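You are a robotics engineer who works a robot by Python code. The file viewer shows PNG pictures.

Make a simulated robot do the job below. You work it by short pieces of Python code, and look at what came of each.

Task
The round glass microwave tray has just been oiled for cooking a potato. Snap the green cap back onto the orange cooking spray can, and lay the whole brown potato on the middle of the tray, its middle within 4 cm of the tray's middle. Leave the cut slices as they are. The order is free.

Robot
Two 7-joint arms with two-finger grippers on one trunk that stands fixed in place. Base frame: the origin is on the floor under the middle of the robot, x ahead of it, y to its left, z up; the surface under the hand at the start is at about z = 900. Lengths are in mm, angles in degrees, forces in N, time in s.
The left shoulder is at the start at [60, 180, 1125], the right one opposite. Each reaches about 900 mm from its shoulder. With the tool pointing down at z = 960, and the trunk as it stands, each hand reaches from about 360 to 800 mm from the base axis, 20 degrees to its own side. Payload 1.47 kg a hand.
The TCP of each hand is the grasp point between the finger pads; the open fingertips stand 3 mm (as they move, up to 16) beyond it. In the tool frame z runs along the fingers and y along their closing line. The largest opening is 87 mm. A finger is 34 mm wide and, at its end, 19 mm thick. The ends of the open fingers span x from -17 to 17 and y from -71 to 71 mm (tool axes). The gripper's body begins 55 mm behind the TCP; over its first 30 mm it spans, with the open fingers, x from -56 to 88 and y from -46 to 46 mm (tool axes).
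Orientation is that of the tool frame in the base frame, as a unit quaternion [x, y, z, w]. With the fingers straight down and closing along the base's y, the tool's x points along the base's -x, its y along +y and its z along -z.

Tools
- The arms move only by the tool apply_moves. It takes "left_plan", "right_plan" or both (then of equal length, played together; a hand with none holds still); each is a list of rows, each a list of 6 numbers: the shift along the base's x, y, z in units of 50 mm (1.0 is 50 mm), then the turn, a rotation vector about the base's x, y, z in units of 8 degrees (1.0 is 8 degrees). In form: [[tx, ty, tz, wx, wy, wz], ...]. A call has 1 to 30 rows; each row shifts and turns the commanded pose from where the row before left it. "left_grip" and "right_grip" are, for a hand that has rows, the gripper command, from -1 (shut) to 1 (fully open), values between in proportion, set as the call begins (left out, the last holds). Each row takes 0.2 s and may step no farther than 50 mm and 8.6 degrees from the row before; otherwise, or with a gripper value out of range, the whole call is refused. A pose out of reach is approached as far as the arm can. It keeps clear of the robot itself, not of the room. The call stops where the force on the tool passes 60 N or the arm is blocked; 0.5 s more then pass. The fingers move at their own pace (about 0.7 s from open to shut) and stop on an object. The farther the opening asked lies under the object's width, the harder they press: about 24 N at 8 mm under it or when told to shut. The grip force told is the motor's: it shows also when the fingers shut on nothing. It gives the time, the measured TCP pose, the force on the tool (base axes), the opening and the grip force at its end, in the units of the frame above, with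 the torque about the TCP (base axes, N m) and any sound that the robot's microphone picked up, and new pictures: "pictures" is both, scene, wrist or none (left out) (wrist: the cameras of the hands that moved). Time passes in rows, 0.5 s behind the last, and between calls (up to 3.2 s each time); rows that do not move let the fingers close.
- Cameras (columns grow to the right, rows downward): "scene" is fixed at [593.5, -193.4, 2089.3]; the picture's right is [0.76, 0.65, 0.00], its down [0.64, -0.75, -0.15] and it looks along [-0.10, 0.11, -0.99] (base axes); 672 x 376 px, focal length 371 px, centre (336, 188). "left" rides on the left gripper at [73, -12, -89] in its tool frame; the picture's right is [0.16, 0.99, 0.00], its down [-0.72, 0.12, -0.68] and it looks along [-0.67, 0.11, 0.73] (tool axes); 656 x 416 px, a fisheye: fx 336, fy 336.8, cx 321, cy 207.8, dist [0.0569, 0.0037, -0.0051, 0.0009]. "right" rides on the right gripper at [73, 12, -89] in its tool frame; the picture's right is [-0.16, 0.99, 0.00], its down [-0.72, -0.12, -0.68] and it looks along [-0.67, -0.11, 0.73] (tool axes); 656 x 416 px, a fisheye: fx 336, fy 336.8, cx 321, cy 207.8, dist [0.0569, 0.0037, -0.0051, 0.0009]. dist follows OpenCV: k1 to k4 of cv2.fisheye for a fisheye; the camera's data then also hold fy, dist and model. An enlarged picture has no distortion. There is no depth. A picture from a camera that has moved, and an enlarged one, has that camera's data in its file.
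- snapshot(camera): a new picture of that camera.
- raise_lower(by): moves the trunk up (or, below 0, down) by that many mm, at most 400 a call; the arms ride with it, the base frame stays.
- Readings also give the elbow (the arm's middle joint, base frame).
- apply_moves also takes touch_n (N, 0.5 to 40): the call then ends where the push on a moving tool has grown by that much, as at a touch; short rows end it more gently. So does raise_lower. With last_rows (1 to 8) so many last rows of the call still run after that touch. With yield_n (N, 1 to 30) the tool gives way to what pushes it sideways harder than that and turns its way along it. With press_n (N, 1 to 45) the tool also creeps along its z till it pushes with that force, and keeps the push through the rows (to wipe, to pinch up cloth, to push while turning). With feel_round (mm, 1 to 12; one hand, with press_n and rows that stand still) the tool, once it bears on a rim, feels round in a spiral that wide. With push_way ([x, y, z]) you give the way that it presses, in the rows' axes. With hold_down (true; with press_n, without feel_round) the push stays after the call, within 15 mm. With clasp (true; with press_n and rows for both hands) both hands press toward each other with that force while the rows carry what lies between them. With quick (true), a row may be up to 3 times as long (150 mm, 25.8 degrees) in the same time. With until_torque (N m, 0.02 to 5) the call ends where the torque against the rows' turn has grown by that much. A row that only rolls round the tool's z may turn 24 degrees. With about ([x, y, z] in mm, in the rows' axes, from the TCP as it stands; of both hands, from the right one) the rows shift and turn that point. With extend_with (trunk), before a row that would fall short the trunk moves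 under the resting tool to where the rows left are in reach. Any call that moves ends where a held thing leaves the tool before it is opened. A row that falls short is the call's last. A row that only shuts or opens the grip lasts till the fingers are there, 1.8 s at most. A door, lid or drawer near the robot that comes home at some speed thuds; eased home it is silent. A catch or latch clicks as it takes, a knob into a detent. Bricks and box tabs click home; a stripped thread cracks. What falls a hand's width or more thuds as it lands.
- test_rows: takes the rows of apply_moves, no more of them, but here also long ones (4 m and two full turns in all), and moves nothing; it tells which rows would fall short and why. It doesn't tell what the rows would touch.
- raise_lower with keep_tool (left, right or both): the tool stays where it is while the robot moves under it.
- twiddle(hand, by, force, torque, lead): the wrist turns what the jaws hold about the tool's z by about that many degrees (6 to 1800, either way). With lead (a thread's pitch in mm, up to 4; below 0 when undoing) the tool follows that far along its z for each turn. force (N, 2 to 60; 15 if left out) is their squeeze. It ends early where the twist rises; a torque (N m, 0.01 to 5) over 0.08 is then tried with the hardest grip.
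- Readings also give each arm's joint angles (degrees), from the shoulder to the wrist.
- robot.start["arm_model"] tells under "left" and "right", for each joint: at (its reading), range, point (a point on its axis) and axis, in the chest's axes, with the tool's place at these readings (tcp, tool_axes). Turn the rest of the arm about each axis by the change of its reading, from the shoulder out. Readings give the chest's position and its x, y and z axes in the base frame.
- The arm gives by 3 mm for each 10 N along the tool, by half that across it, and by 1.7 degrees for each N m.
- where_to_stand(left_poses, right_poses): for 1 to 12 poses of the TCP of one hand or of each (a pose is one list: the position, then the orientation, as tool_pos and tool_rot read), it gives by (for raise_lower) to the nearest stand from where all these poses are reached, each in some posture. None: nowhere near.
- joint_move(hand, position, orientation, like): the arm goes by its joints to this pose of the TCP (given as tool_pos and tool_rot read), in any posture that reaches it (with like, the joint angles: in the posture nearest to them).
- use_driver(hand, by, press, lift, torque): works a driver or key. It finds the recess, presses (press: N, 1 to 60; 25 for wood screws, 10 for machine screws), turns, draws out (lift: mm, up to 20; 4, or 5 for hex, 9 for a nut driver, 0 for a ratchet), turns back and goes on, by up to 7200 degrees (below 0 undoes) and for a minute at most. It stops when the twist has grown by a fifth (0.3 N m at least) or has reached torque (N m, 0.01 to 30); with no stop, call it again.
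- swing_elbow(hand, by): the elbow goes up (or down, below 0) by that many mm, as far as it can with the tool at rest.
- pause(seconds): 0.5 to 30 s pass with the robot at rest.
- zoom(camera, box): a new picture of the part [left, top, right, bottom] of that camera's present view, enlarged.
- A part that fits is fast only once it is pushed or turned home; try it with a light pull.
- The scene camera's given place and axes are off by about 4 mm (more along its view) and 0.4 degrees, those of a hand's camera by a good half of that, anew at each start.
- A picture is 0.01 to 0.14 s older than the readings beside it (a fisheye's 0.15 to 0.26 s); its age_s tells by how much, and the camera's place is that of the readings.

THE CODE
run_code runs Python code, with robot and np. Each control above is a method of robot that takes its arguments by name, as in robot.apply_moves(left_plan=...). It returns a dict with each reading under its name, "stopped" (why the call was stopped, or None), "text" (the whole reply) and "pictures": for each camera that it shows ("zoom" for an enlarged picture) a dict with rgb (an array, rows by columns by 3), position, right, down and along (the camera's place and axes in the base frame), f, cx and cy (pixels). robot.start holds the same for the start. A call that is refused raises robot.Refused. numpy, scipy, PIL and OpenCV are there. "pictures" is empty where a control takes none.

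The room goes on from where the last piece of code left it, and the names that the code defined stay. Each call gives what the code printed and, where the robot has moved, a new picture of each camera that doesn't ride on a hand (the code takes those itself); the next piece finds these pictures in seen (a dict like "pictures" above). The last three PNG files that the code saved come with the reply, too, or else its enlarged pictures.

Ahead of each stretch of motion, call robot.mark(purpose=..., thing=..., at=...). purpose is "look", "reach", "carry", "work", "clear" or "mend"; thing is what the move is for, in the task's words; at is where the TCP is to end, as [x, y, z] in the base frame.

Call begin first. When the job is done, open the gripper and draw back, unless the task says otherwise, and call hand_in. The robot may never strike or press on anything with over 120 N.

Request:
begin()

```text
The code runs in /workdir/runs/start0.
time: 0.0
left_tool_pos: [566.2, 169.1, 1252.1]
left_tool_rot: [0.0, 1.0, -0.001, 0.0]
left_force: [-0.8, 0.1, -0.4]
left_torque: [0.01, 0.02, 0.03]
left_gripper_width: 86.8
left_finger_force: 0.0
left_joint angles: [-14.5, 24.0, -1.8, 75.7, -18.9, 85.1, 15.3]
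left_elbow: [236.4, 245.2, 1440.3]
right_tool_pos: [452.3, -234.8, 1210.9]
right_tool_rot: [0.0, 1.0, 0.0, 0.0]
right_force: [-0.3, -0.2, 0.0]
right_torque: [0.02, 0.02, 0.02]
right_gripper_width: 86.8
right_finger_force: 0.0
right_joint angles: [1.0, 4.6, 7.6, 105.6, -21.5, 73.4, 13.4]
right_elbow: [122.0, -300.0, 1464.1]
trunk travel left (down, up): [-125.0, 105.0]
chest position: [30.6, -1.0, 1125.7]
chest axes: [[1.0, 0.0004, 0.0], [-0.0004, 1.0, 0.0], [0.0, 0.0, 1.0]]
at 0 s; pictures: scene
```

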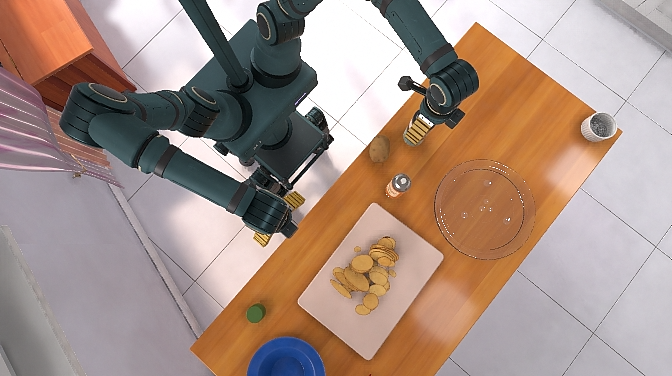

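```python
from PIL import Image
print(robot.start.keys())
print(robot.start['arm_model'])
s=robot.start['pictures']['scene']
print({k:v for k,v in s.items() if k!='rgb'})
z1=robot.zoom(camera='scene',box=[350,120,440,210])
z2=robot.zoom(camera='scene',box=[225,283,285,343])
z3=robot.zoom(camera='scene',box=[420,145,550,275])
for i,z in enumerate([z1,z2,z3]):
    p=z['pictures']['zoom']; print({k:v for k,v in p.items() if k!='rgb'},p['rgb'].shape)
    Image.fromarray(p['rgb']).save(f'z{i}.png')
```

```text
dict_keys(['stopped', 'text', 'time', 'left_tool_pos', 'left_tool_rot', 'left_force', 'left_torque', 'left_gripper_width', 'left_finger_force', 'left_joint angles', 'left_elbow', 'right_tool_pos', 'right_tool_rot', 'right_force', 'right_torque', 'right_gripper_width', 'right_finger_force', 'right_joint angles', 'right_elbow', 'trunk travel left (down, up)', 'chest position', 'chest axes', 'pictures', 'arm_model'])
{'left': {'at': [-14.48, 24.03, -1.79, 75.72, -18.87, 85.14, 15.26], 'range': [[-129.0, 129.0], [-84.0, 118.0], [-147.0, 147.0], [2.0, 147.0], [-164.0, 164.0], [-115.0, 115.0], [-172.0, 172.0]], 'point': [[30.0, 122.9, -155.6], [30.0, 179.7, 0.0], [73.1, 203.4, 97.5], [207.0, 246.6, 313.2], [316.5, 229.4, 339.5], [536.1, 169.6, 320.2], [536.1, 169.6, 250.2]], 'axis': [[0.0, 0.3429, 0.9394], [0.2501, 0.9095, -0.332], [-0.3943, -0.2175, -0.8929], [0.2223, 0.9201, -0.3223], [-0.9614, 0.2619, 0.0846], [0.2629, 0.9648, 0.0], [-0.0001, 0.0001, 1.0]], 'slides': [False, False, False, False, False, False, False], 'tcp': [536.1, 169.6, 127.7], 'tool_axes': [[-1.0, -0.0004, -0.0001], [-0.0004, 1.0, 0.0], [0.0001, -0.0001, -1.0]]}, 'right': {'at': [1.03, 4.57, 7.6, 105.6, -21.46, 73.41, 13.37], 'range': [[-129.0, 129.0], [-84.0, 118.0], [-147.0, 147.0], [2.0, 147.0], [-164.0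, 164.0], [-115.0, 115.0], [-172.0, 172.0]], 'point': [[30.0, -122.9, -155.6], [30.0, -179.7, 0.0], [38.7, -217.2, 102.2], [96.2, -299.6, 339.4], [209.3, -286.7, 342.1], [422.3, -236.0, 276.9], [422.3, -236.0, 206.9]], 'axis': [[0.0, 0.3429, -0.9394], [0.0181, 0.9392, 0.3428], [0.0798, -0.3432, 0.9359], [-0.1139, 0.9296, 0.3506], [0.9323, 0.2219, -0.2855], [-0.2316, 0.9728, 0.0], [0.0, 0.0, -1.0]], 'slides': [False, False, False, False, False, False, False], 'tcp': [422.3, -236.0, 84.5], 'tool_axes': [[-1.0, -0.0004, 0.0], [-0.0004, 1.0, 0.0], [0.0, 0.0, -1.0]]}}
{'position': array([ 593.5, -193.4, 2089.3]), 'right': array([0.7589, 0.6512, 0.    ]), 'down': array([ 0.6441, -0.7506, -0.1476]), 'along': array([-0.0961,  0.112 , -0.989 ]), 'f': 371.0, 'cx': 336.0, 'cy': 188.0, 'age_s': 0.05}
{'position': array([ 593.5, -193.4, 2089.3]), 'right': array([0.7589, 0.6512, 0.    ]), 'down': array([ 0.6441, -0.7506, -0.1476]), 'along': array([-0.0961,  0.112 , -0.989 ]), 'f': 1550.0, 'cx': 89.5, 'cy': 284.1, 'age_s': 0.05} (376, 672, 3)
{'position': array([ 593.5, -193.4, 2089.3]), 'right': array([0.7589, 0.6512, 0.    ]), 'down': array([ 0.6441, -0.7506, -0.1476]), 'along': array([-0.0961,  0.112 , -0.989 ]), 'f': 2325.0, 'cx': 843.6, 'cy': -595.3, 'age_s': 0.05} (376, 672, 3)
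{'position': array([ 593.5, -193.4, 2089.3]), 'right': array([0.7589, 0.6512, 0.    ]), 'down': array([ 0.6441, -0.7506, -0.1476]), 'along': array([-0.0961,  0.112 , -0.989 ]), 'f': 1073.1, 'cx': -95.0, 'cy': 124.4, 'age_s': 0.05} (376, 672, 3)
at 0 s; pictures: z0.png, z1.png, z2.png
```

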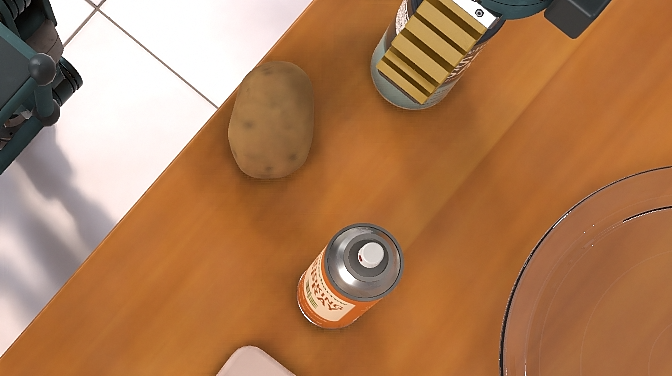

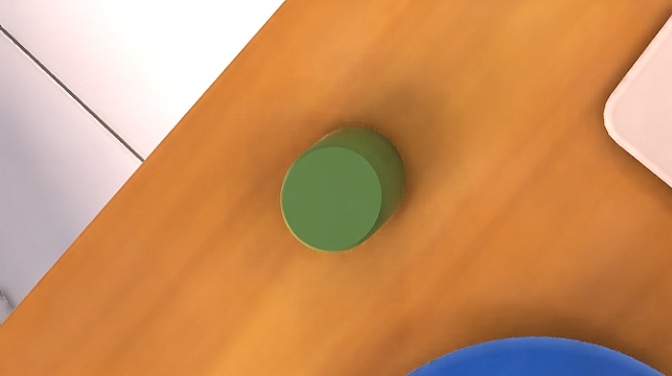

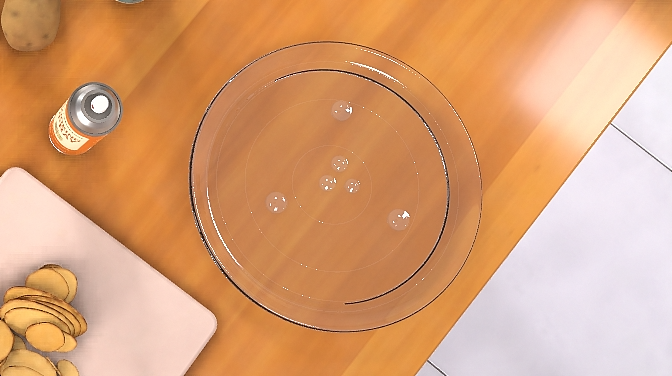

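```python
L0=robot.snapshot(camera='left')['pictures']['left']
R0=robot.snapshot(camera='right')['pictures']['right']
for n,p in (('L0',L0),('R0',R0)):
    print({k:v for k,v in p.items() if k!='rgb'})
    Image.fromarray(p['rgb']).resize((1312,832),Image.LANCZOS).save(n+'.png')
S0=robot.snapshot(camera='scene')['pictures']['scene']
Image.fromarray(S0['rgb']).resize((1344,752),Image.LANCZOS).save('S0.png')
```

```text
{'position': array([ 493.3,  157.8, 1341.3]), 'right': array([-1.593e-01,  9.872e-01, -9.000e-04]), 'down': array([0.7235, 0.1173, 0.6804]), 'along': array([ 0.6717,  0.1078, -0.7329]), 'f': 336.0, 'cx': 321.0, 'cy': 207.8, 'fy': 336.8, 'dist': array([ 0.0569,  0.0037, -0.0051,  0.0009]), 'model': 'fisheye', 'age_s': 0.231}
{'position': array([ 378.2, -223.1, 1299.8]), 'right': array([1.565e-01, 9.877e-01, 1.000e-04]), 'down': array([ 0.7233, -0.1147,  0.681 ]), 'along': array([ 0.6726, -0.1066, -0.7323]), 'f': 336.0, 'cx': 321.0, 'cy': 207.8, 'fy': 336.8, 'dist': array([ 0.0569,  0.0037, -0.0051,  0.0009]), 'model': 'fisheye', 'age_s': 0.194}
at 0 s; pictures: L0.png, R0.png, S0.png
```

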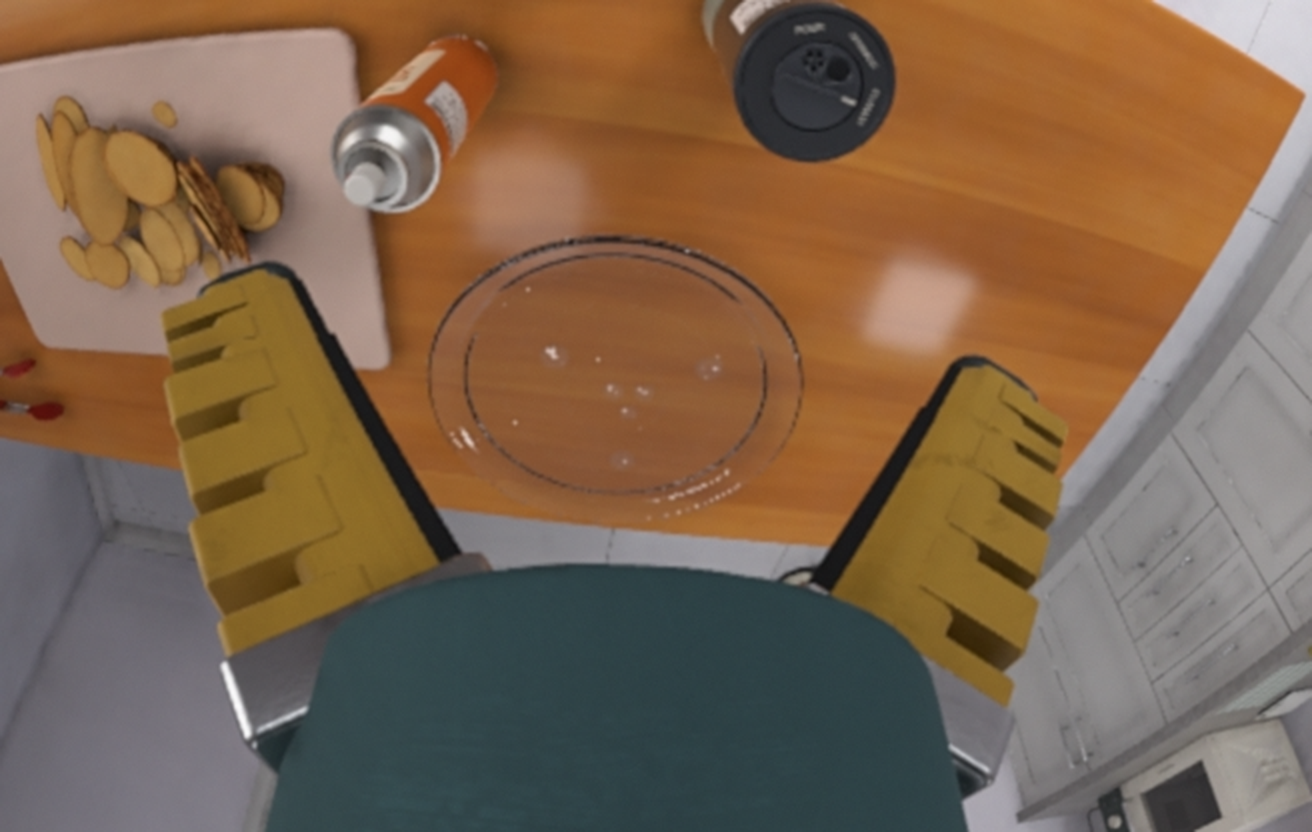

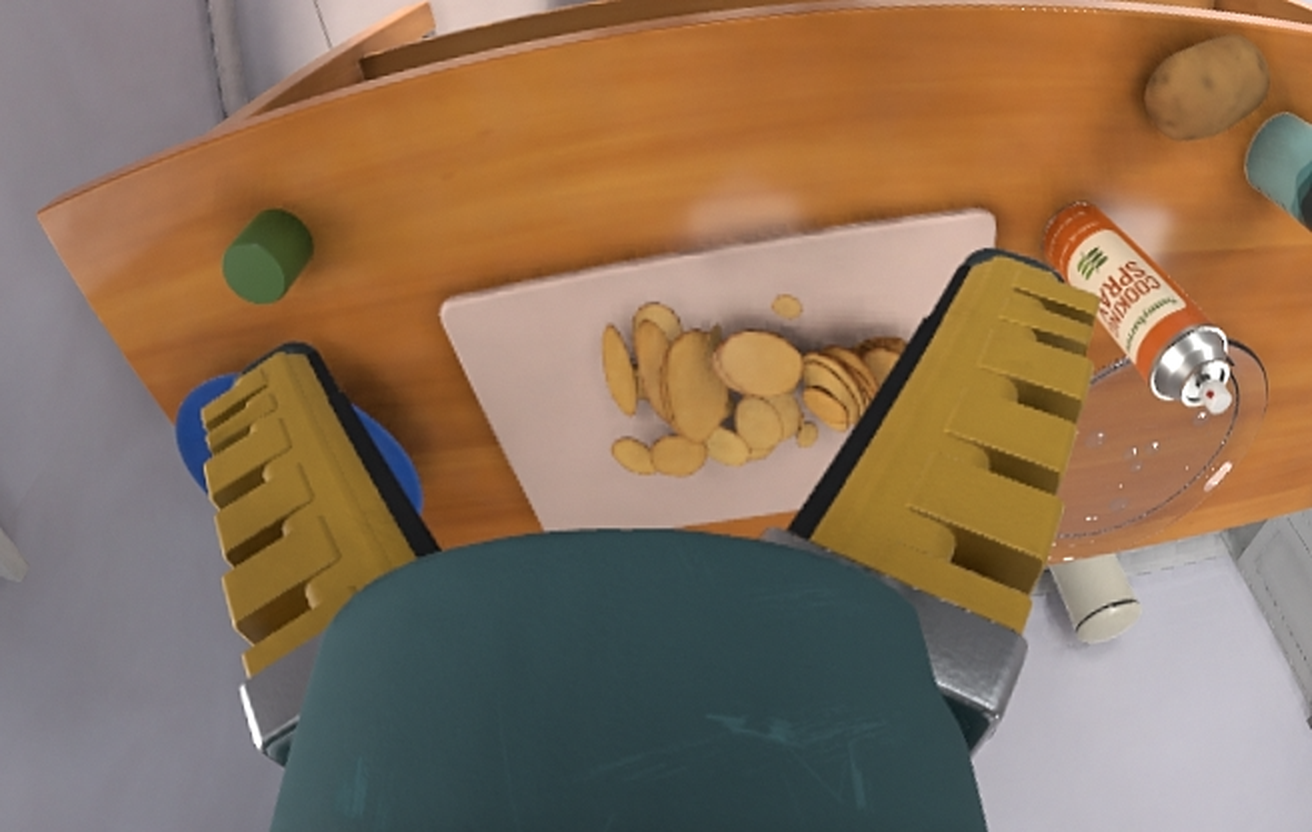

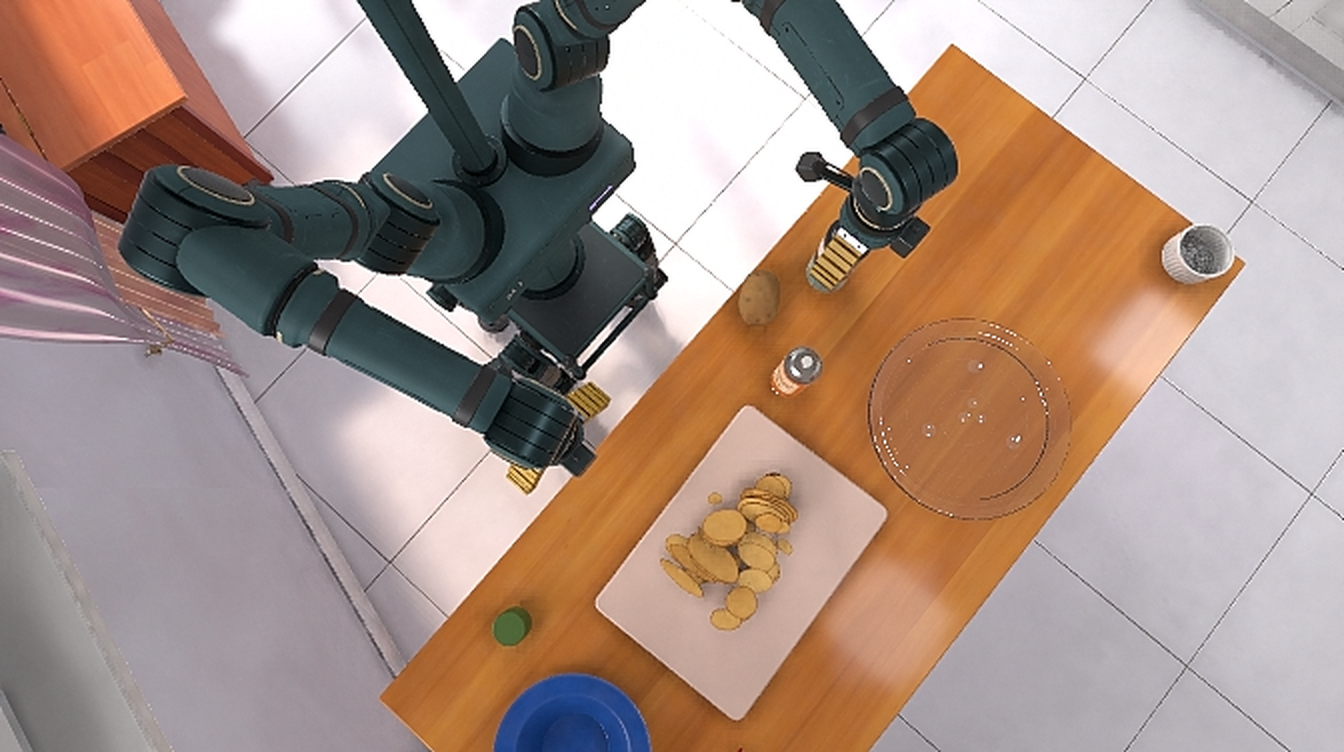

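```python
import cv2
from scipy.spatial.transform import Rotation as Rot
from scipy.optimize import least_squares
def ray(p,u,v):
    if p.get('model')=='fisheye':
        K=np.array([[p['f'],0,p['cx']],[0,p['fy'],p['cy']],[0,0,1]])
        x,y=cv2.fisheye.undistortPoints(np.array([[[u,v]]],float),K,np.array(p['dist']))[0,0]
    else:
        x=(u-p['cx'])/p['f']; y=(v-p['cy'])/p.get('fy',p['f'])
    d=x*np.array(p['right'])+y*np.array(p['down'])+np.array(p['along'])
    return np.array(p['position'],float),d/np.linalg.norm(d)
def onz(p,u,v,z):
    o,d=ray(p,u,v); return o+d*(z-o[2])/d[2]
def proj(p,X):
    X=np.atleast_2d(X)-np.array(p['position'])
    c=np.stack([X@np.array(p['right']),X@np.array(p['down']),X@np.array(p['along'])],1)
    if p.get('model')=='fisheye':
        r=np.hypot(c[:,0],c[:,1]); th=np.arctan2(r,c[:,2]); k=p['dist']
        td=th*(1+k[0]*th**2+k[1]*th**4+k[2]*th**6+k[3]*th**8)
        return np.stack([p['cx']+p['f']*td*c[:,0]/r,p['cy']+p['fy']*td*c[:,1]/r],1)
    return np.stack([p['cx']+p['f']*c[:,0]/c[:,2],p['cy']+p.get('fy',p['f'])*c[:,1]/c[:,2]],1)
def tri(obs):
    A=np.zeros((3,3));b=np.zeros(3);rs=[]
    for p,u,v in obs:
        o,d=ray(p,u,v);M=np.eye(3)-np.outer(d,d);A+=M;b+=M@o;rs.append((o,M))
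    X=np.linalg.solve(A,b)
    return X,[round(float(np.linalg.norm(M@(X-o))),1) for o,M in rs]
Z1,Z2,Z3=[z['pictures']['zoom'] for z in (z1,z2,z3)]
print('nozzle',tri([(Z1,371,253),(L0,181,93.5),(R0,609,199)]))
print('cap top',tri([(Z2,331,199),(R0,126.5,136)]))
print('potato',tri([(Z1,271,120),(R0,603,43.5)]))
print('tray',tri([(Z3,340,177),(L0,314,199)]))
print('corner',tri([(S0,191,348),(R0,19.5,107)]))
print('corner',tri([(S0,475.5,22),(L0,652,46)]))
zs=[robot.zoom(camera='left',box=[150,10,270,120]),robot.zoom(camera='right',box=[505,95,656,215]),robot.zoom(camera='right',box=[95,90,175,165])]
ZL,ZR,ZC=[z['pictures']['zoom'] for z in zs]
for i,p in enumerate([ZL,ZR,ZC]):
    print({k:v for k,v in p.items() if k!='rgb'},p['rgb'].shape)
    Image.fromarray(p['rgb']).save(f'z{i}.png')
```

```text
nozzle (array([ 620.12709852,   57.85653944, 1079.66629026]), [2.9, 1.8, 3.2])
cap top (array([ 543.3288116 , -515.73308686,  932.87044576]), [2.6, 2.6])
potato (array([499.86095143, 130.81939276, 917.10784239]), [3.3, 3.3])
tray (array([883.4304284 , 209.99754251, 896.85257053]), [2.6, 2.6])
corner (array([ 459.43077004, -724.32684505,  894.51414215]), [3.9, 3.9])
corner (array([460.89191327, 704.49053864, 893.90599952]), [4.4, 4.4])
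{'position': array([ 493.3,  157.8, 1341.3]), 'right': array([-1.593e-01,  9.872e-01, -9.000e-04]), 'down': array([0.7235, 0.1173, 0.6804]), 'along': array([ 0.6717,  0.1078, -0.7329]), 'f': 1432.5, 'cx': 878.5, 'cy': 1026.4, 'age_s': 0.231} (656, 656, 3)
{'position': array([ 378.2, -223.1, 1299.8]), 'right': array([1.565e-01, 9.877e-01, 1.000e-04]), 'down': array([ 0.7233, -0.1147,  0.681 ]), 'along': array([ 0.6726, -0.1066, -0.7323]), 'f': 758.0, 'cx': -453.3, 'cy': 502.8, 'age_s': 0.194} (656, 656, 3)
{'position': array([ 378.2, -223.1, 1299.8]), 'right': array([1.565e-01, 9.877e-01, 1.000e-04]), 'down': array([ 0.7233, -0.1147,  0.681 ]), 'along': array([ 0.6726, -0.1066, -0.7323]), 'f': 1919.3, 'cx': 1539.9, 'cy': 857.8, 'age_s': 0.194} (656, 656, 3)
at 0 s; pictures: z0.png, z1.png, z2.png
```

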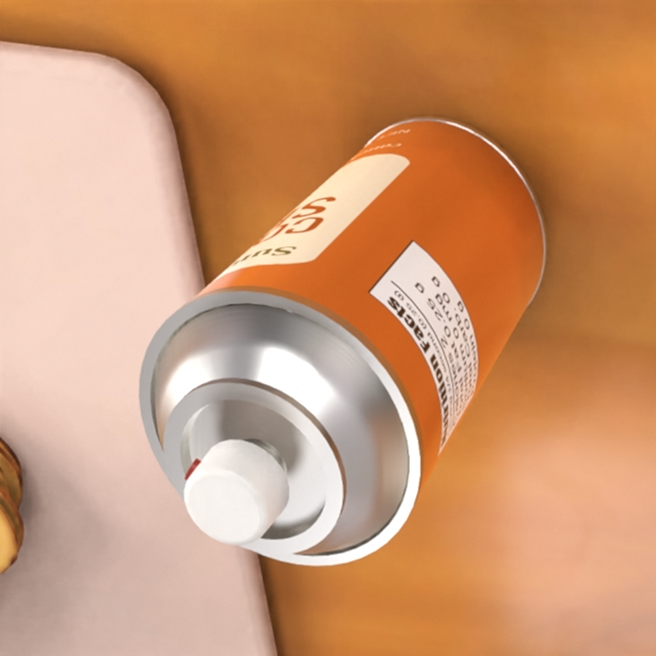

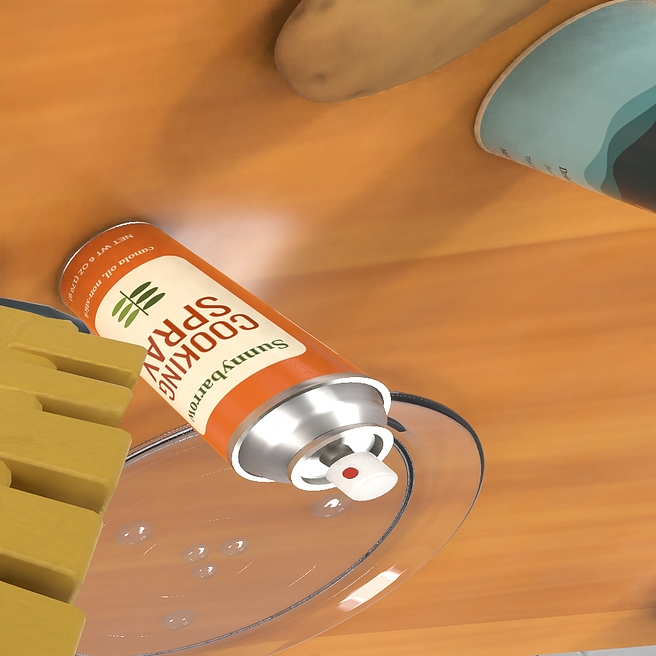

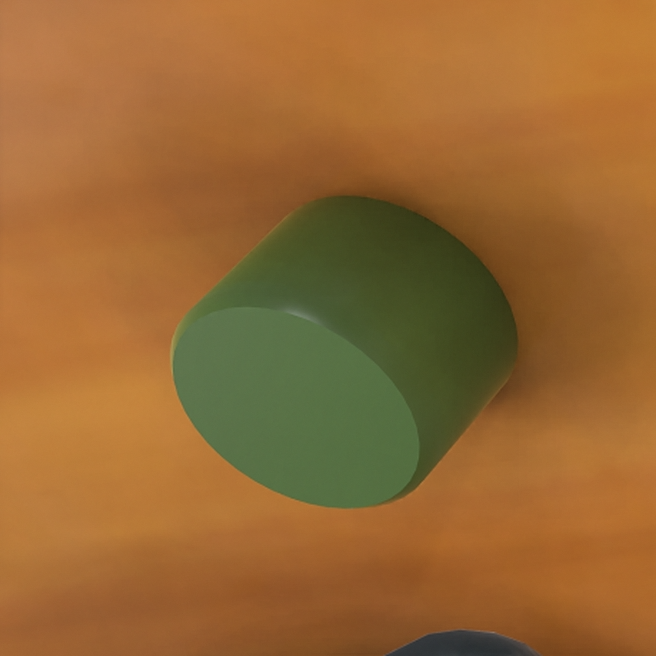

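```python
from scipy import ndimage as ndi
def circ(c,r,n=360):
    t=np.linspace(0,2*np.pi,n,endpoint=False)
    return np.stack([c[0]+r*np.cos(t),c[1]+r*np.sin(t),np.full(n,c[2])],1)
def fitz(p,pts,z):
    P=np.array([onz(p,u,v,z)[:2] for u,v in pts])
    f=least_squares(lambda q:np.hypot(*(P-q[:2]).T)-q[2],[*P.mean(0),20])
    return np.round(f.x,1),round(float(np.abs(f.fun).max()),2)
capR=[(173,370),(195,321),(248,307),(310,322),(370,360),(410,412),(420,450),(400,495),(350,508),(280,491),(215,448),(183,405)]
capS=[(281,199),(295,163),(331,147),(367,162),(382,198),(367,235),(331,250),(296,235)]
for z in (930,940,945,950): print('cap',z,fitz(ZC,capR,z),fitz(Z2,capS,z))
capRb=[(320,199),(350,196),(400,206),(450,232),(495,280),(517,335),(510,370)]
capSb=[(335,131),(355,126),(380,134),(399,155),(405,177),(400,200)]
for z in (890,895,900): print('capb',z,fitz(ZC,capRb,z),fitz(Z2,capSb,z))
rimL=[(139,385),(150,437),(330,566),(400,533),(421,470),(400,397),(290,560)]
rimS=[(326,263),(337,235),(364,224),(392,235),(404,262),(392,290),(365,301),(338,290)]
rimR=[(231,460),(250,480),(285,483),(390,400),(375,381),(345,378),(300,392),(255,425)]
for z in (1040,1045,1050,1055): print('rim',z,fitz(ZL,rimL,z),fitz(Z1,rimS,z),fitz(ZR,rimR,z))
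bL=[(368,143),(395,124),(430,118),(470,128),(510,160),(538,205),(546,250),(538,288)]
bR=[(57,293),(65,270),(85,245),(110,227),(135,221),(150,225)]
bS=[(297,295),(302,314),(315,325),(333,329),(350,326),(300,278)]
for z in (890,895,900): print('can b',z,fitz(ZL,bL,z),fitz(Z1,bS,z),fitz(ZR,bR,z))
print('nozzle',tri([(ZL,222,505),(ZR,378,484)]),tri([(ZL,222,505),(ZR,378,484),(Z1,372,253)]))
print('bottle',fitz(Z1,[(371,70),(378,92),(395,106),(415,110),(437,103),(376,48)],897))
bt=[(367,42),(380,70),(407,80),(435,68),(447,40),(437,13),(410,1),(380,12)]
for z in (1050,1080,1100,1120,1140): print('bottle top',z,fitz(L0,bt,z))
tr=[(190,185),(230,82),(330,42),(435,82),(482,190),(440,292),(342,332),(240,292)]
for z in (900,910,920): print('tray',z,fitz(Z3,tr,z),fitz(L0,[(214,190),(240,138),(305,118),(370,138),(401,190),(375,240),(240,237)],z))
ZP=robot.zoom(camera='scene',box=[350,120,410,180])['pictures']['zoom']
ZP2=robot.zoom(camera='right',box=[560,5,650,85])['pictures']['zoom']
Image.fromarray(ZP['rgb']).resize((1344,752),Image.LANCZOS).save('z0.png');Image.fromarray(ZP2['rgb']).save('z1.png')
```

```text
cap 930 (array([ 545.6, -521.5,   24.3]), 0.62) (array([ 545.1, -514.2,   24. ]), 0.42)
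cap 940 (array([ 541.1, -513.4,   23.6]), 0.6) (array([ 545.5, -511.5,   23.8]), 0.41)
cap 945 (array([ 538.8, -509.4,   23.3]), 0.6) (array([ 545.7, -510.1,   23.7]), 0.41)
cap 950 (array([ 536.6, -505.4,   23. ]), 0.59) (array([ 545.9, -508.7,   23.6]), 0.41)
capb 890 (array([ 542.1, -515.6,   26.2]), 0.17) (array([ 545.6, -511.7,   25.5]), 0.3)
capb 895 (array([ 540.1, -512. ,   25.8]), 0.16) (array([ 545.8, -510.4,   25.4]), 0.3)
capb 900 (array([ 538.1, -508.4,   25.5]), 0.16) (array([ 546. , -509.1,   25.3]), 0.3)
rim 1040 (array([624.5,  53.4,  27.9]), 0.59) (array([625. ,  59.9,  26.7]), 0.36) (array([628.5,  70.8,  28.4]), 1.2)
rim 1045 (array([622.3,  55.1,  27.4]), 0.58) (array([624.9,  58.7,  26.6]), 0.36) (array([623.6,  65.2,  27.9]), 1.18)
rim 1050 (array([620.1,  56.9,  26.9]), 0.57) (array([624.7,  57.5,  26.5]), 0.36) (array([618.8,  59.5,  27.4]), 1.16)
rim 1055 (array([617.9,  58.6,  26.5]), 0.56) (array([624.6,  56.3,  26.4]), 0.36) (array([614. ,  53.8,  26.8]), 1.13)
can b 890 (array([622.7,  54.2,  27.7]), 0.19) (array([626.2,  59.9,  28. ]), 0.61) (array([625.6,  67. ,  28.5]), 0.97)
can b 895 (array([621.3,  55.4,  27.4]), 0.19) (array([626. ,  58.9,  27.9]), 0.61) (array([622.6,  63.5,  28.1]), 0.96)
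can b 900 (array([619.9,  56.5,  27.1]), 0.18) (array([625.9,  57.8,  27.8]), 0.6) (array([619.6,  59.9,  27.8]), 0.95)
nozzle (array([ 616.95658046,   57.65143325, 1085.60815002]), [1.8, 1.8]) (array([ 620.00177135,   57.80456564, 1083.68988242]), [1.7, 3.7, 3.4])
bottle (array([560. , 239.5,  33.2]), 0.35)
bottle top 1050 (array([556. , 243.6,  35.7]), 0.48)
bottle top 1080 (array([549.5, 234.8,  32. ]), 0.43)
bottle top 1100 (array([545.2, 228.9,  29.6]), 0.4)
bottle top 1120 (array([540.9, 223. ,  27.1]), 0.37)
bottle top 1140 (array([536.6, 217.1,  24.7]), 0.33)
tray 900 (array([884.7, 202.8, 162.1]), 2.78) (array([888.5, 196.2, 165.6]), 0.7)
tray 910 (array([882.3, 199.5, 160.7]), 2.76) (array([879.5, 195.4, 161.8]), 0.68)
tray 920 (array([879.8, 196.2, 159.4]), 2.74) (array([870.6, 194.5, 158.1]), 0.67)
at 0 s; pictures: z0.png, z1.png
```

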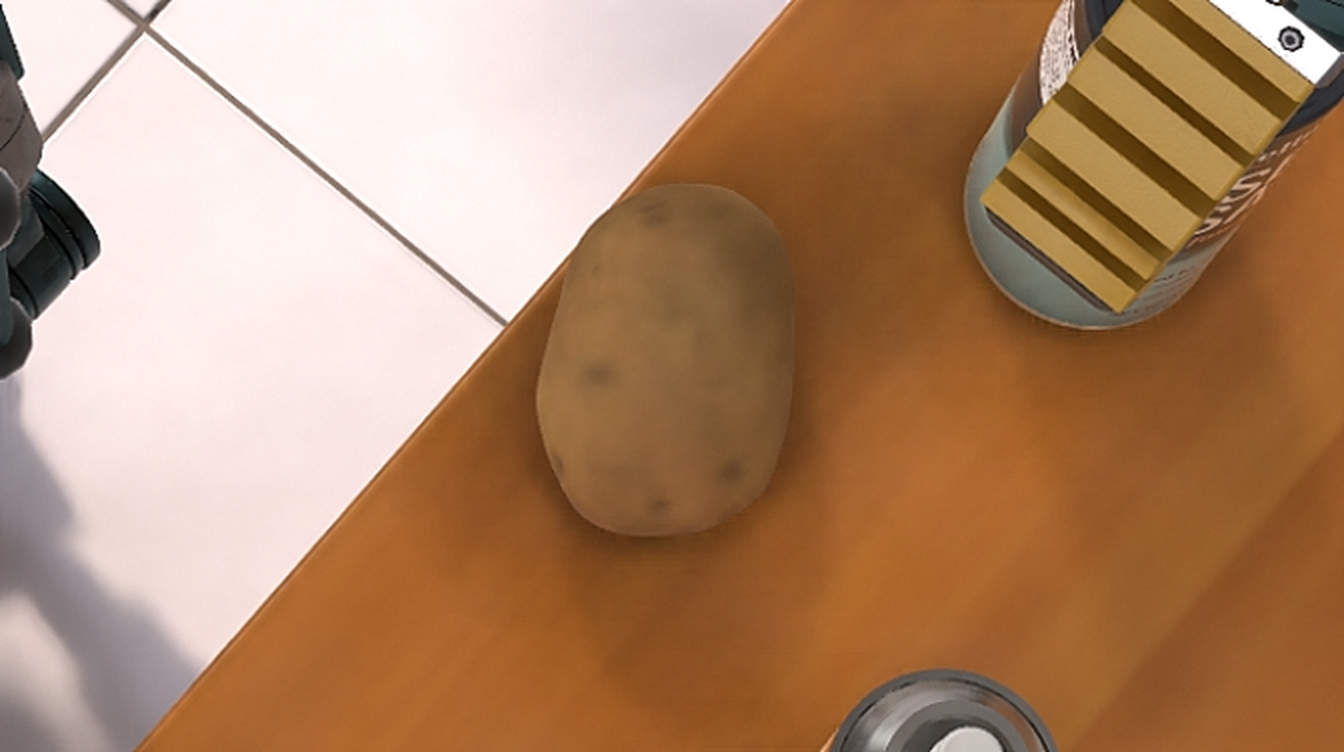

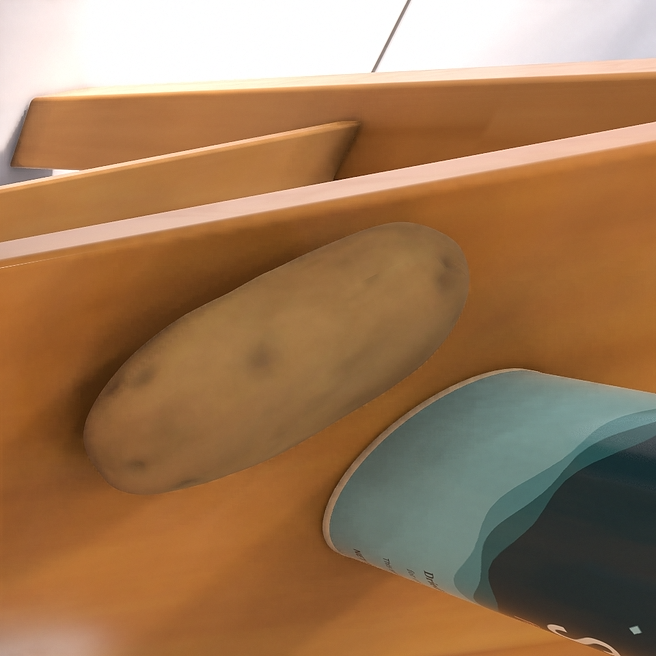

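```python
pS=np.array([(690,184),(740,194),(778,230),(794,285),(795,350),(790,420),(775,475),(745,510),(700,530),(645,536),(595,524),(562,490),(543,440),(537,400),(548,345),(562,290),(580,240),(612,207),(650,188)])/2
pR=np.array([(400,222),(440,232),(463,257),(469,290),(455,325),(420,360),(370,395),(310,432),(250,464),(195,486),(145,494),(110,483),(88,457),(84,430),(100,392),(135,352),(180,320),(240,287),(300,255),(355,231)])
def sil_res(p,pts,c,ax,yaw,off=np.zeros(3)):
    Rm=Rot.from_euler('z',yaw).as_matrix(); out=[]
    for u,v in pts:
        o,d=ray(p,u,v); o2=(Rm.T@(o+off-c))/ax; d2=(Rm.T@d)/ax; d2/=np.linalg.norm(d2)
        out.append((np.linalg.norm(o2-d2*(o2@d2))-1)*30)
    return np.array(out)
f=least_squares(lambda q:np.r_[sil_res(ZP,pS,q[:3],q[3:6],q[6],np.array([-5.5,0,0])),sil_res(ZP2,pR,q[:3],q[3:6],q[6]),(q[2]-q[5]-900)],[497,130,925,45,32,25,2.1])
print(np.round(f.x,1),np.degrees(f.x[6]),np.abs(f.fun).max())
G1=robot.zoom(camera='scene',box=[385,50,495,160])['pictures']['zoom']
G2=robot.zoom(camera='scene',box=[220,155,320,255])['pictures']['zoom']
Image.fromarray(G1['rgb']).resize((1344,752),Image.LANCZOS).save('z0.png');Image.fromarray(G2['rgb']).resize((1344,752),Image.LANCZOS).save('z1.png')
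```

```text
[497.8 129.4 922.3  50.   32.9  23.6   2. ] 116.95898320751404 3.5884345842528087
at 0 s; pictures: z0.png, z1.png
```

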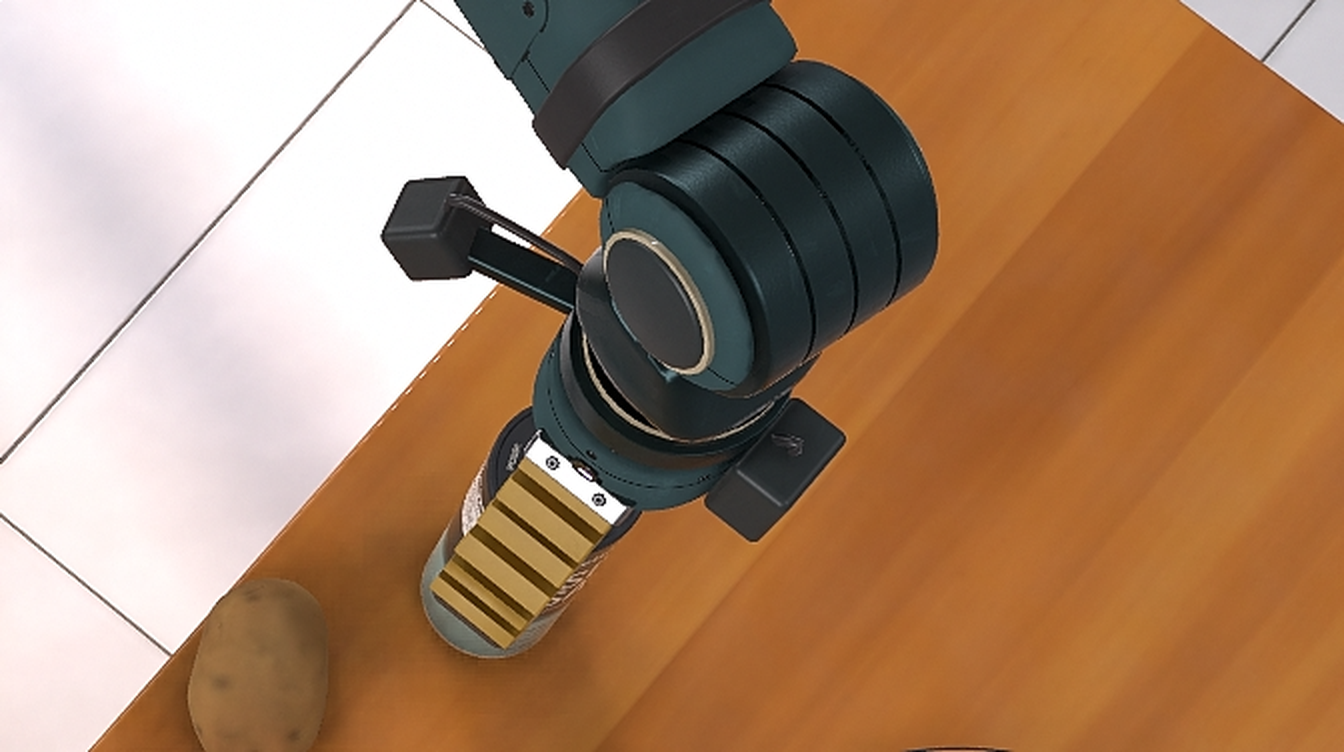

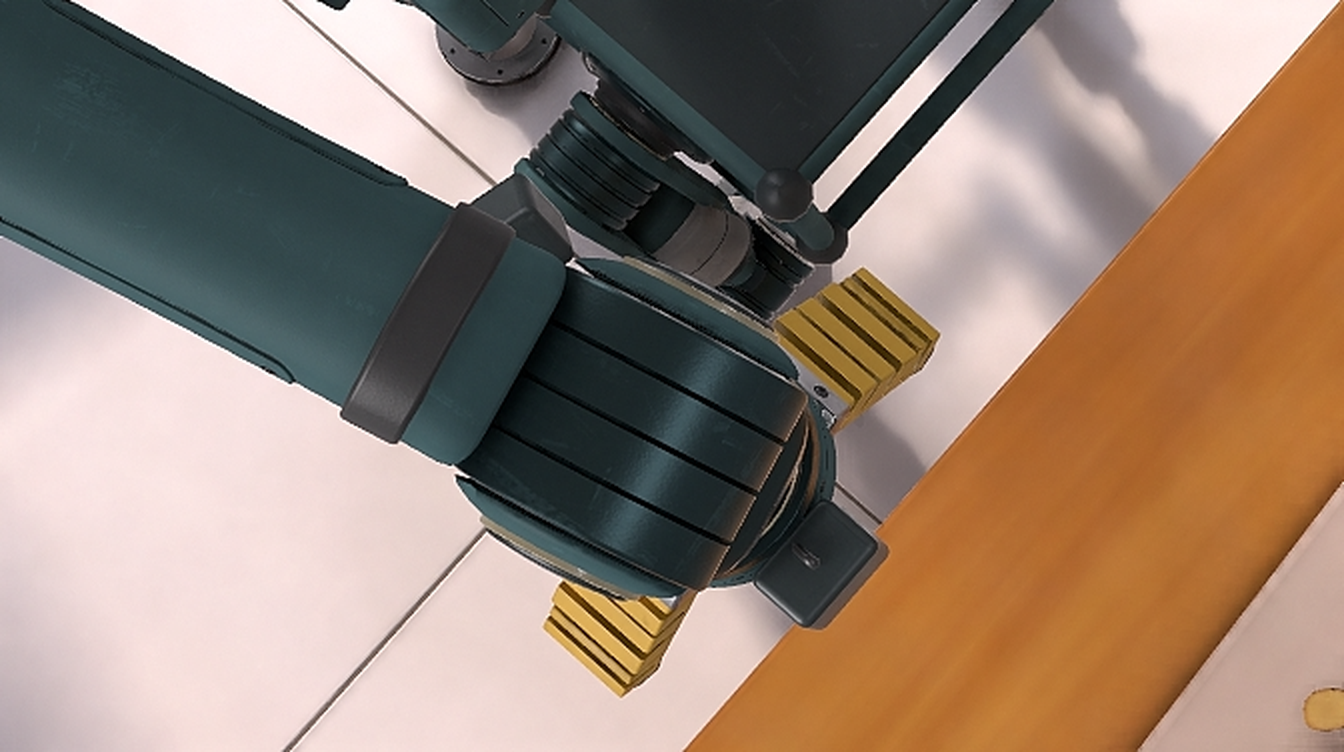

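```python
from scipy.spatial.transform import Slerp
from scipy.interpolate import CubicSpline, PchipInterpolator
DOWN=Rot.from_quat([0,1,0,0])
def ori(yaw,tilt=0): return Rot.from_euler('z',yaw,degrees=True)*Rot.from_euler('y',-tilt,degrees=True)*DOWN
print(ori(0,30).as_matrix().round(2))
P=np.array([onz(ZP,u,v,923)[:2]+[-5.5,0] for u,v in pS])
for a in (112,116,120,124,128):
    e=np.array([np.cos(np.radians(a)),np.sin(np.radians(a))]);n=np.array([e[1],-e[0]])
    print(a,np.ptp(P@e).round(1),np.ptp(P@n).round(1),(e*((P@e).max()+(P@e).min())/2+n*((P@n).max()+(P@n).min())/2).round(1))
def torows(poses):
    return [list((b[0]-a[0])/50)+list(np.degrees((b[1]*a[1].inv()).as_rotvec())/8) for a,b in zip(poses[:-1],poses[1:])]
A=lambda *x:np.array(x,float)
cur={h:(np.array(robot.start[h+'_tool_pos'],float),Rot.from_quat(robot.start[h+'_tool_rot'])) for h in ('left','right')}
for tilt in (15,20,25,30,35):
    poses=[cur['left'],(A(490,135,1090),ori(-60,tilt)),(A(498,129,923),ori(-60,tilt)),(A(498,129,1130),ori(-60,tilt)),(A(700,170,1130),ori(-20,tilt)),(A(880,197,990),ori(0,tilt)),(A(880,197,925),ori(0,tilt))]
    print(tilt,robot.test_rows(left_plan=torows(poses))['text'])
```

```text
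[[-0.87  0.    0.5 ]
 [ 0.    1.    0.  ]
 [-0.5   0.   -0.87]]
112 95.2 66.8 [499.7 129. ]
116 94.4 65.0 [499.4 129. ]
120 94.0 64.9 [499.  128.6]
124 94.1 65.2 [498.2 128.1]
128 93.7 66.0 [497.8 127.8]
15 left hand would fall short: row 5, 6 (row 5: the arm is stretched; short by 96.0 mm and 8.0 degrees; no clear posture reaches the last pose from here; with extend_with the robot looks for a place from which the rows are in reach)
20 left hand would fall short: row 5, 6 (row 5: the arm is stretched; short by 71.0 mm and 6.0 degrees; no clear posture reaches the last pose from here; with extend_with the robot looks for a place from which the rows are in reach)
25 left hand would fall short: row 5, 6 (row 5: the arm is stretched; short by 50.0 mm and 4.0 degrees; no clear posture reaches the last pose from here; with extend_with the robot looks for a place from which the rows are in reach)
30 left hand would fall short: row 5, 6 (row 5: the arm is stretched; short by 26.0 mm and 2.0 degrees; no clear posture reaches the last pose from here; with extend_with the robot looks for a place from which the rows are in reach)
35 left hand would fall short: row 5, 6 (row 5: the arm is stretched; short by 6.0 mm and 1.0 degrees; no clear posture reaches the last pose from here; with extend_with the robot looks for a place from which the rows are in reach)
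at 0 s; pictures: scene
```

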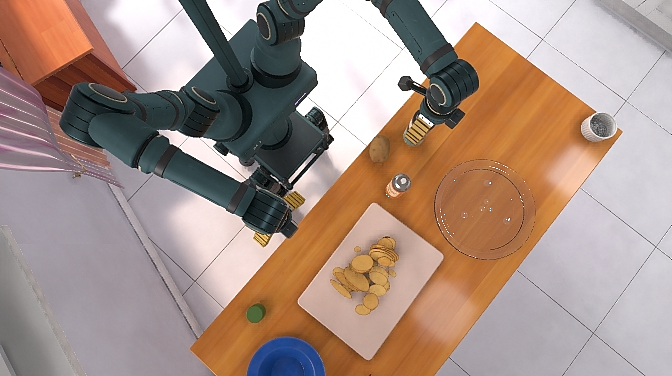

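```python
def ontool(p,pose,u,v,x):
    o,d=ray(p,u,v);o=pose[1].inv().apply(o-pose[0]);d=pose[1].inv().apply(d);return (o+d*(x-o[0])/d[0]).round(1)
for uv in [(460,555),(337,340),(328,335),(300,282),(285,265),(262,262),(200,290),(165,315),(222,650),(812,578),(922,408),(955,365),(975,357),(1030,390),(1066,425)]:
    print(uv,ontool(L0,cur['left'],uv[0]/2,uv[1]/2,17),ontool(L0,cur['left'],uv[0]/2,uv[1]/2,10))
ZT=robot.zoom(camera='left',box=[205,105,415,275])['pictures']['zoom']
Image.fromarray(ZT['rgb']).resize((1312,1312),Image.LANCZOS).save('z0.png')
ZT2=robot.zoom(camera='scene',box=[430,155,540,265])['pictures']['zoom']
Image.fromarray(ZT2['rgb']).resize((1344,752),Image.LANCZOS).save('z1.png')
ZF=robot.zoom(camera='left',box=[70,120,250,330])['pictures']['zoom']
Image.fromarray(ZF['rgb']).save('z2.png')
for tilt,yaw in ((38,0),(40,0),(40,10),(42,10),(42,15),(45,20)):
    poses=[cur['left'],(A(490,135,1090),ori(-60,tilt)),(A(498,129,923),ori(-60,tilt)),(A(498,129,1130),ori(-60,tilt)),(A(700,170,1130),ori(-20,tilt)),(A(870,197,990),ori(yaw,tilt)),(A(878,197,925),ori(yaw,tilt))]
    print(tilt,yaw,robot.test_rows(left_plan=torows(poses))['text'])
```

```text
(460, 555) [ 17.  -20.6 -51.5] [ 10.  -21.7 -46.8]
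(337, 340) [ 17.  -43.7 -20.4] [ 10.  -47.7 -11.8]
(328, 335) [ 17.  -45.3 -19.6] [ 10.  -49.6 -10.8]
(300, 282) [ 17.  -54.4  -7.6] [ 10.  -59.8   2.6]
(285, 265) [ 17.  -58.9  -3.3] [ 10.  -64.8   7.4]
(262, 262) [ 17.  -63.1  -3. ] [ 10.  -69.6   7.8]
(200, 290) [ 17.  -69.6 -12. ] [ 10.  -76.9  -2.3]
(165, 315) [ 17.  -72.  -18.8] [ 10.  -79.6 -10. ]
(222, 650) [ 17.  -40.6 -65.6] [ 10.  -44.3 -62.6]
(812, 578) [ 17.   15.9 -50.4] [ 10.   19.3 -45.5]
(922, 408) [ 17.   39.4 -19.4] [ 10.   45.8 -10.7]
(955, 365) [17.  50.2 -6.9] [10.  57.9  3.4]
(975, 357) [17.  55.8 -3.5] [10.  64.2  7.3]
(1030, 390) [ 17.   64.4 -10.4] [10.  73.9 -0.6]
(1066, 425) [ 17.   68.2 -18.4] [10.  78.1 -9.6]
38 0 every row is in reach
40 0 every row is in reach
40 10 every row is in reach
42 10 every row is in reach
42 15 every row is in reach
45 20 every row is in reach
at 0 s; pictures: scene, z0.png, z1.png, z2.png
```

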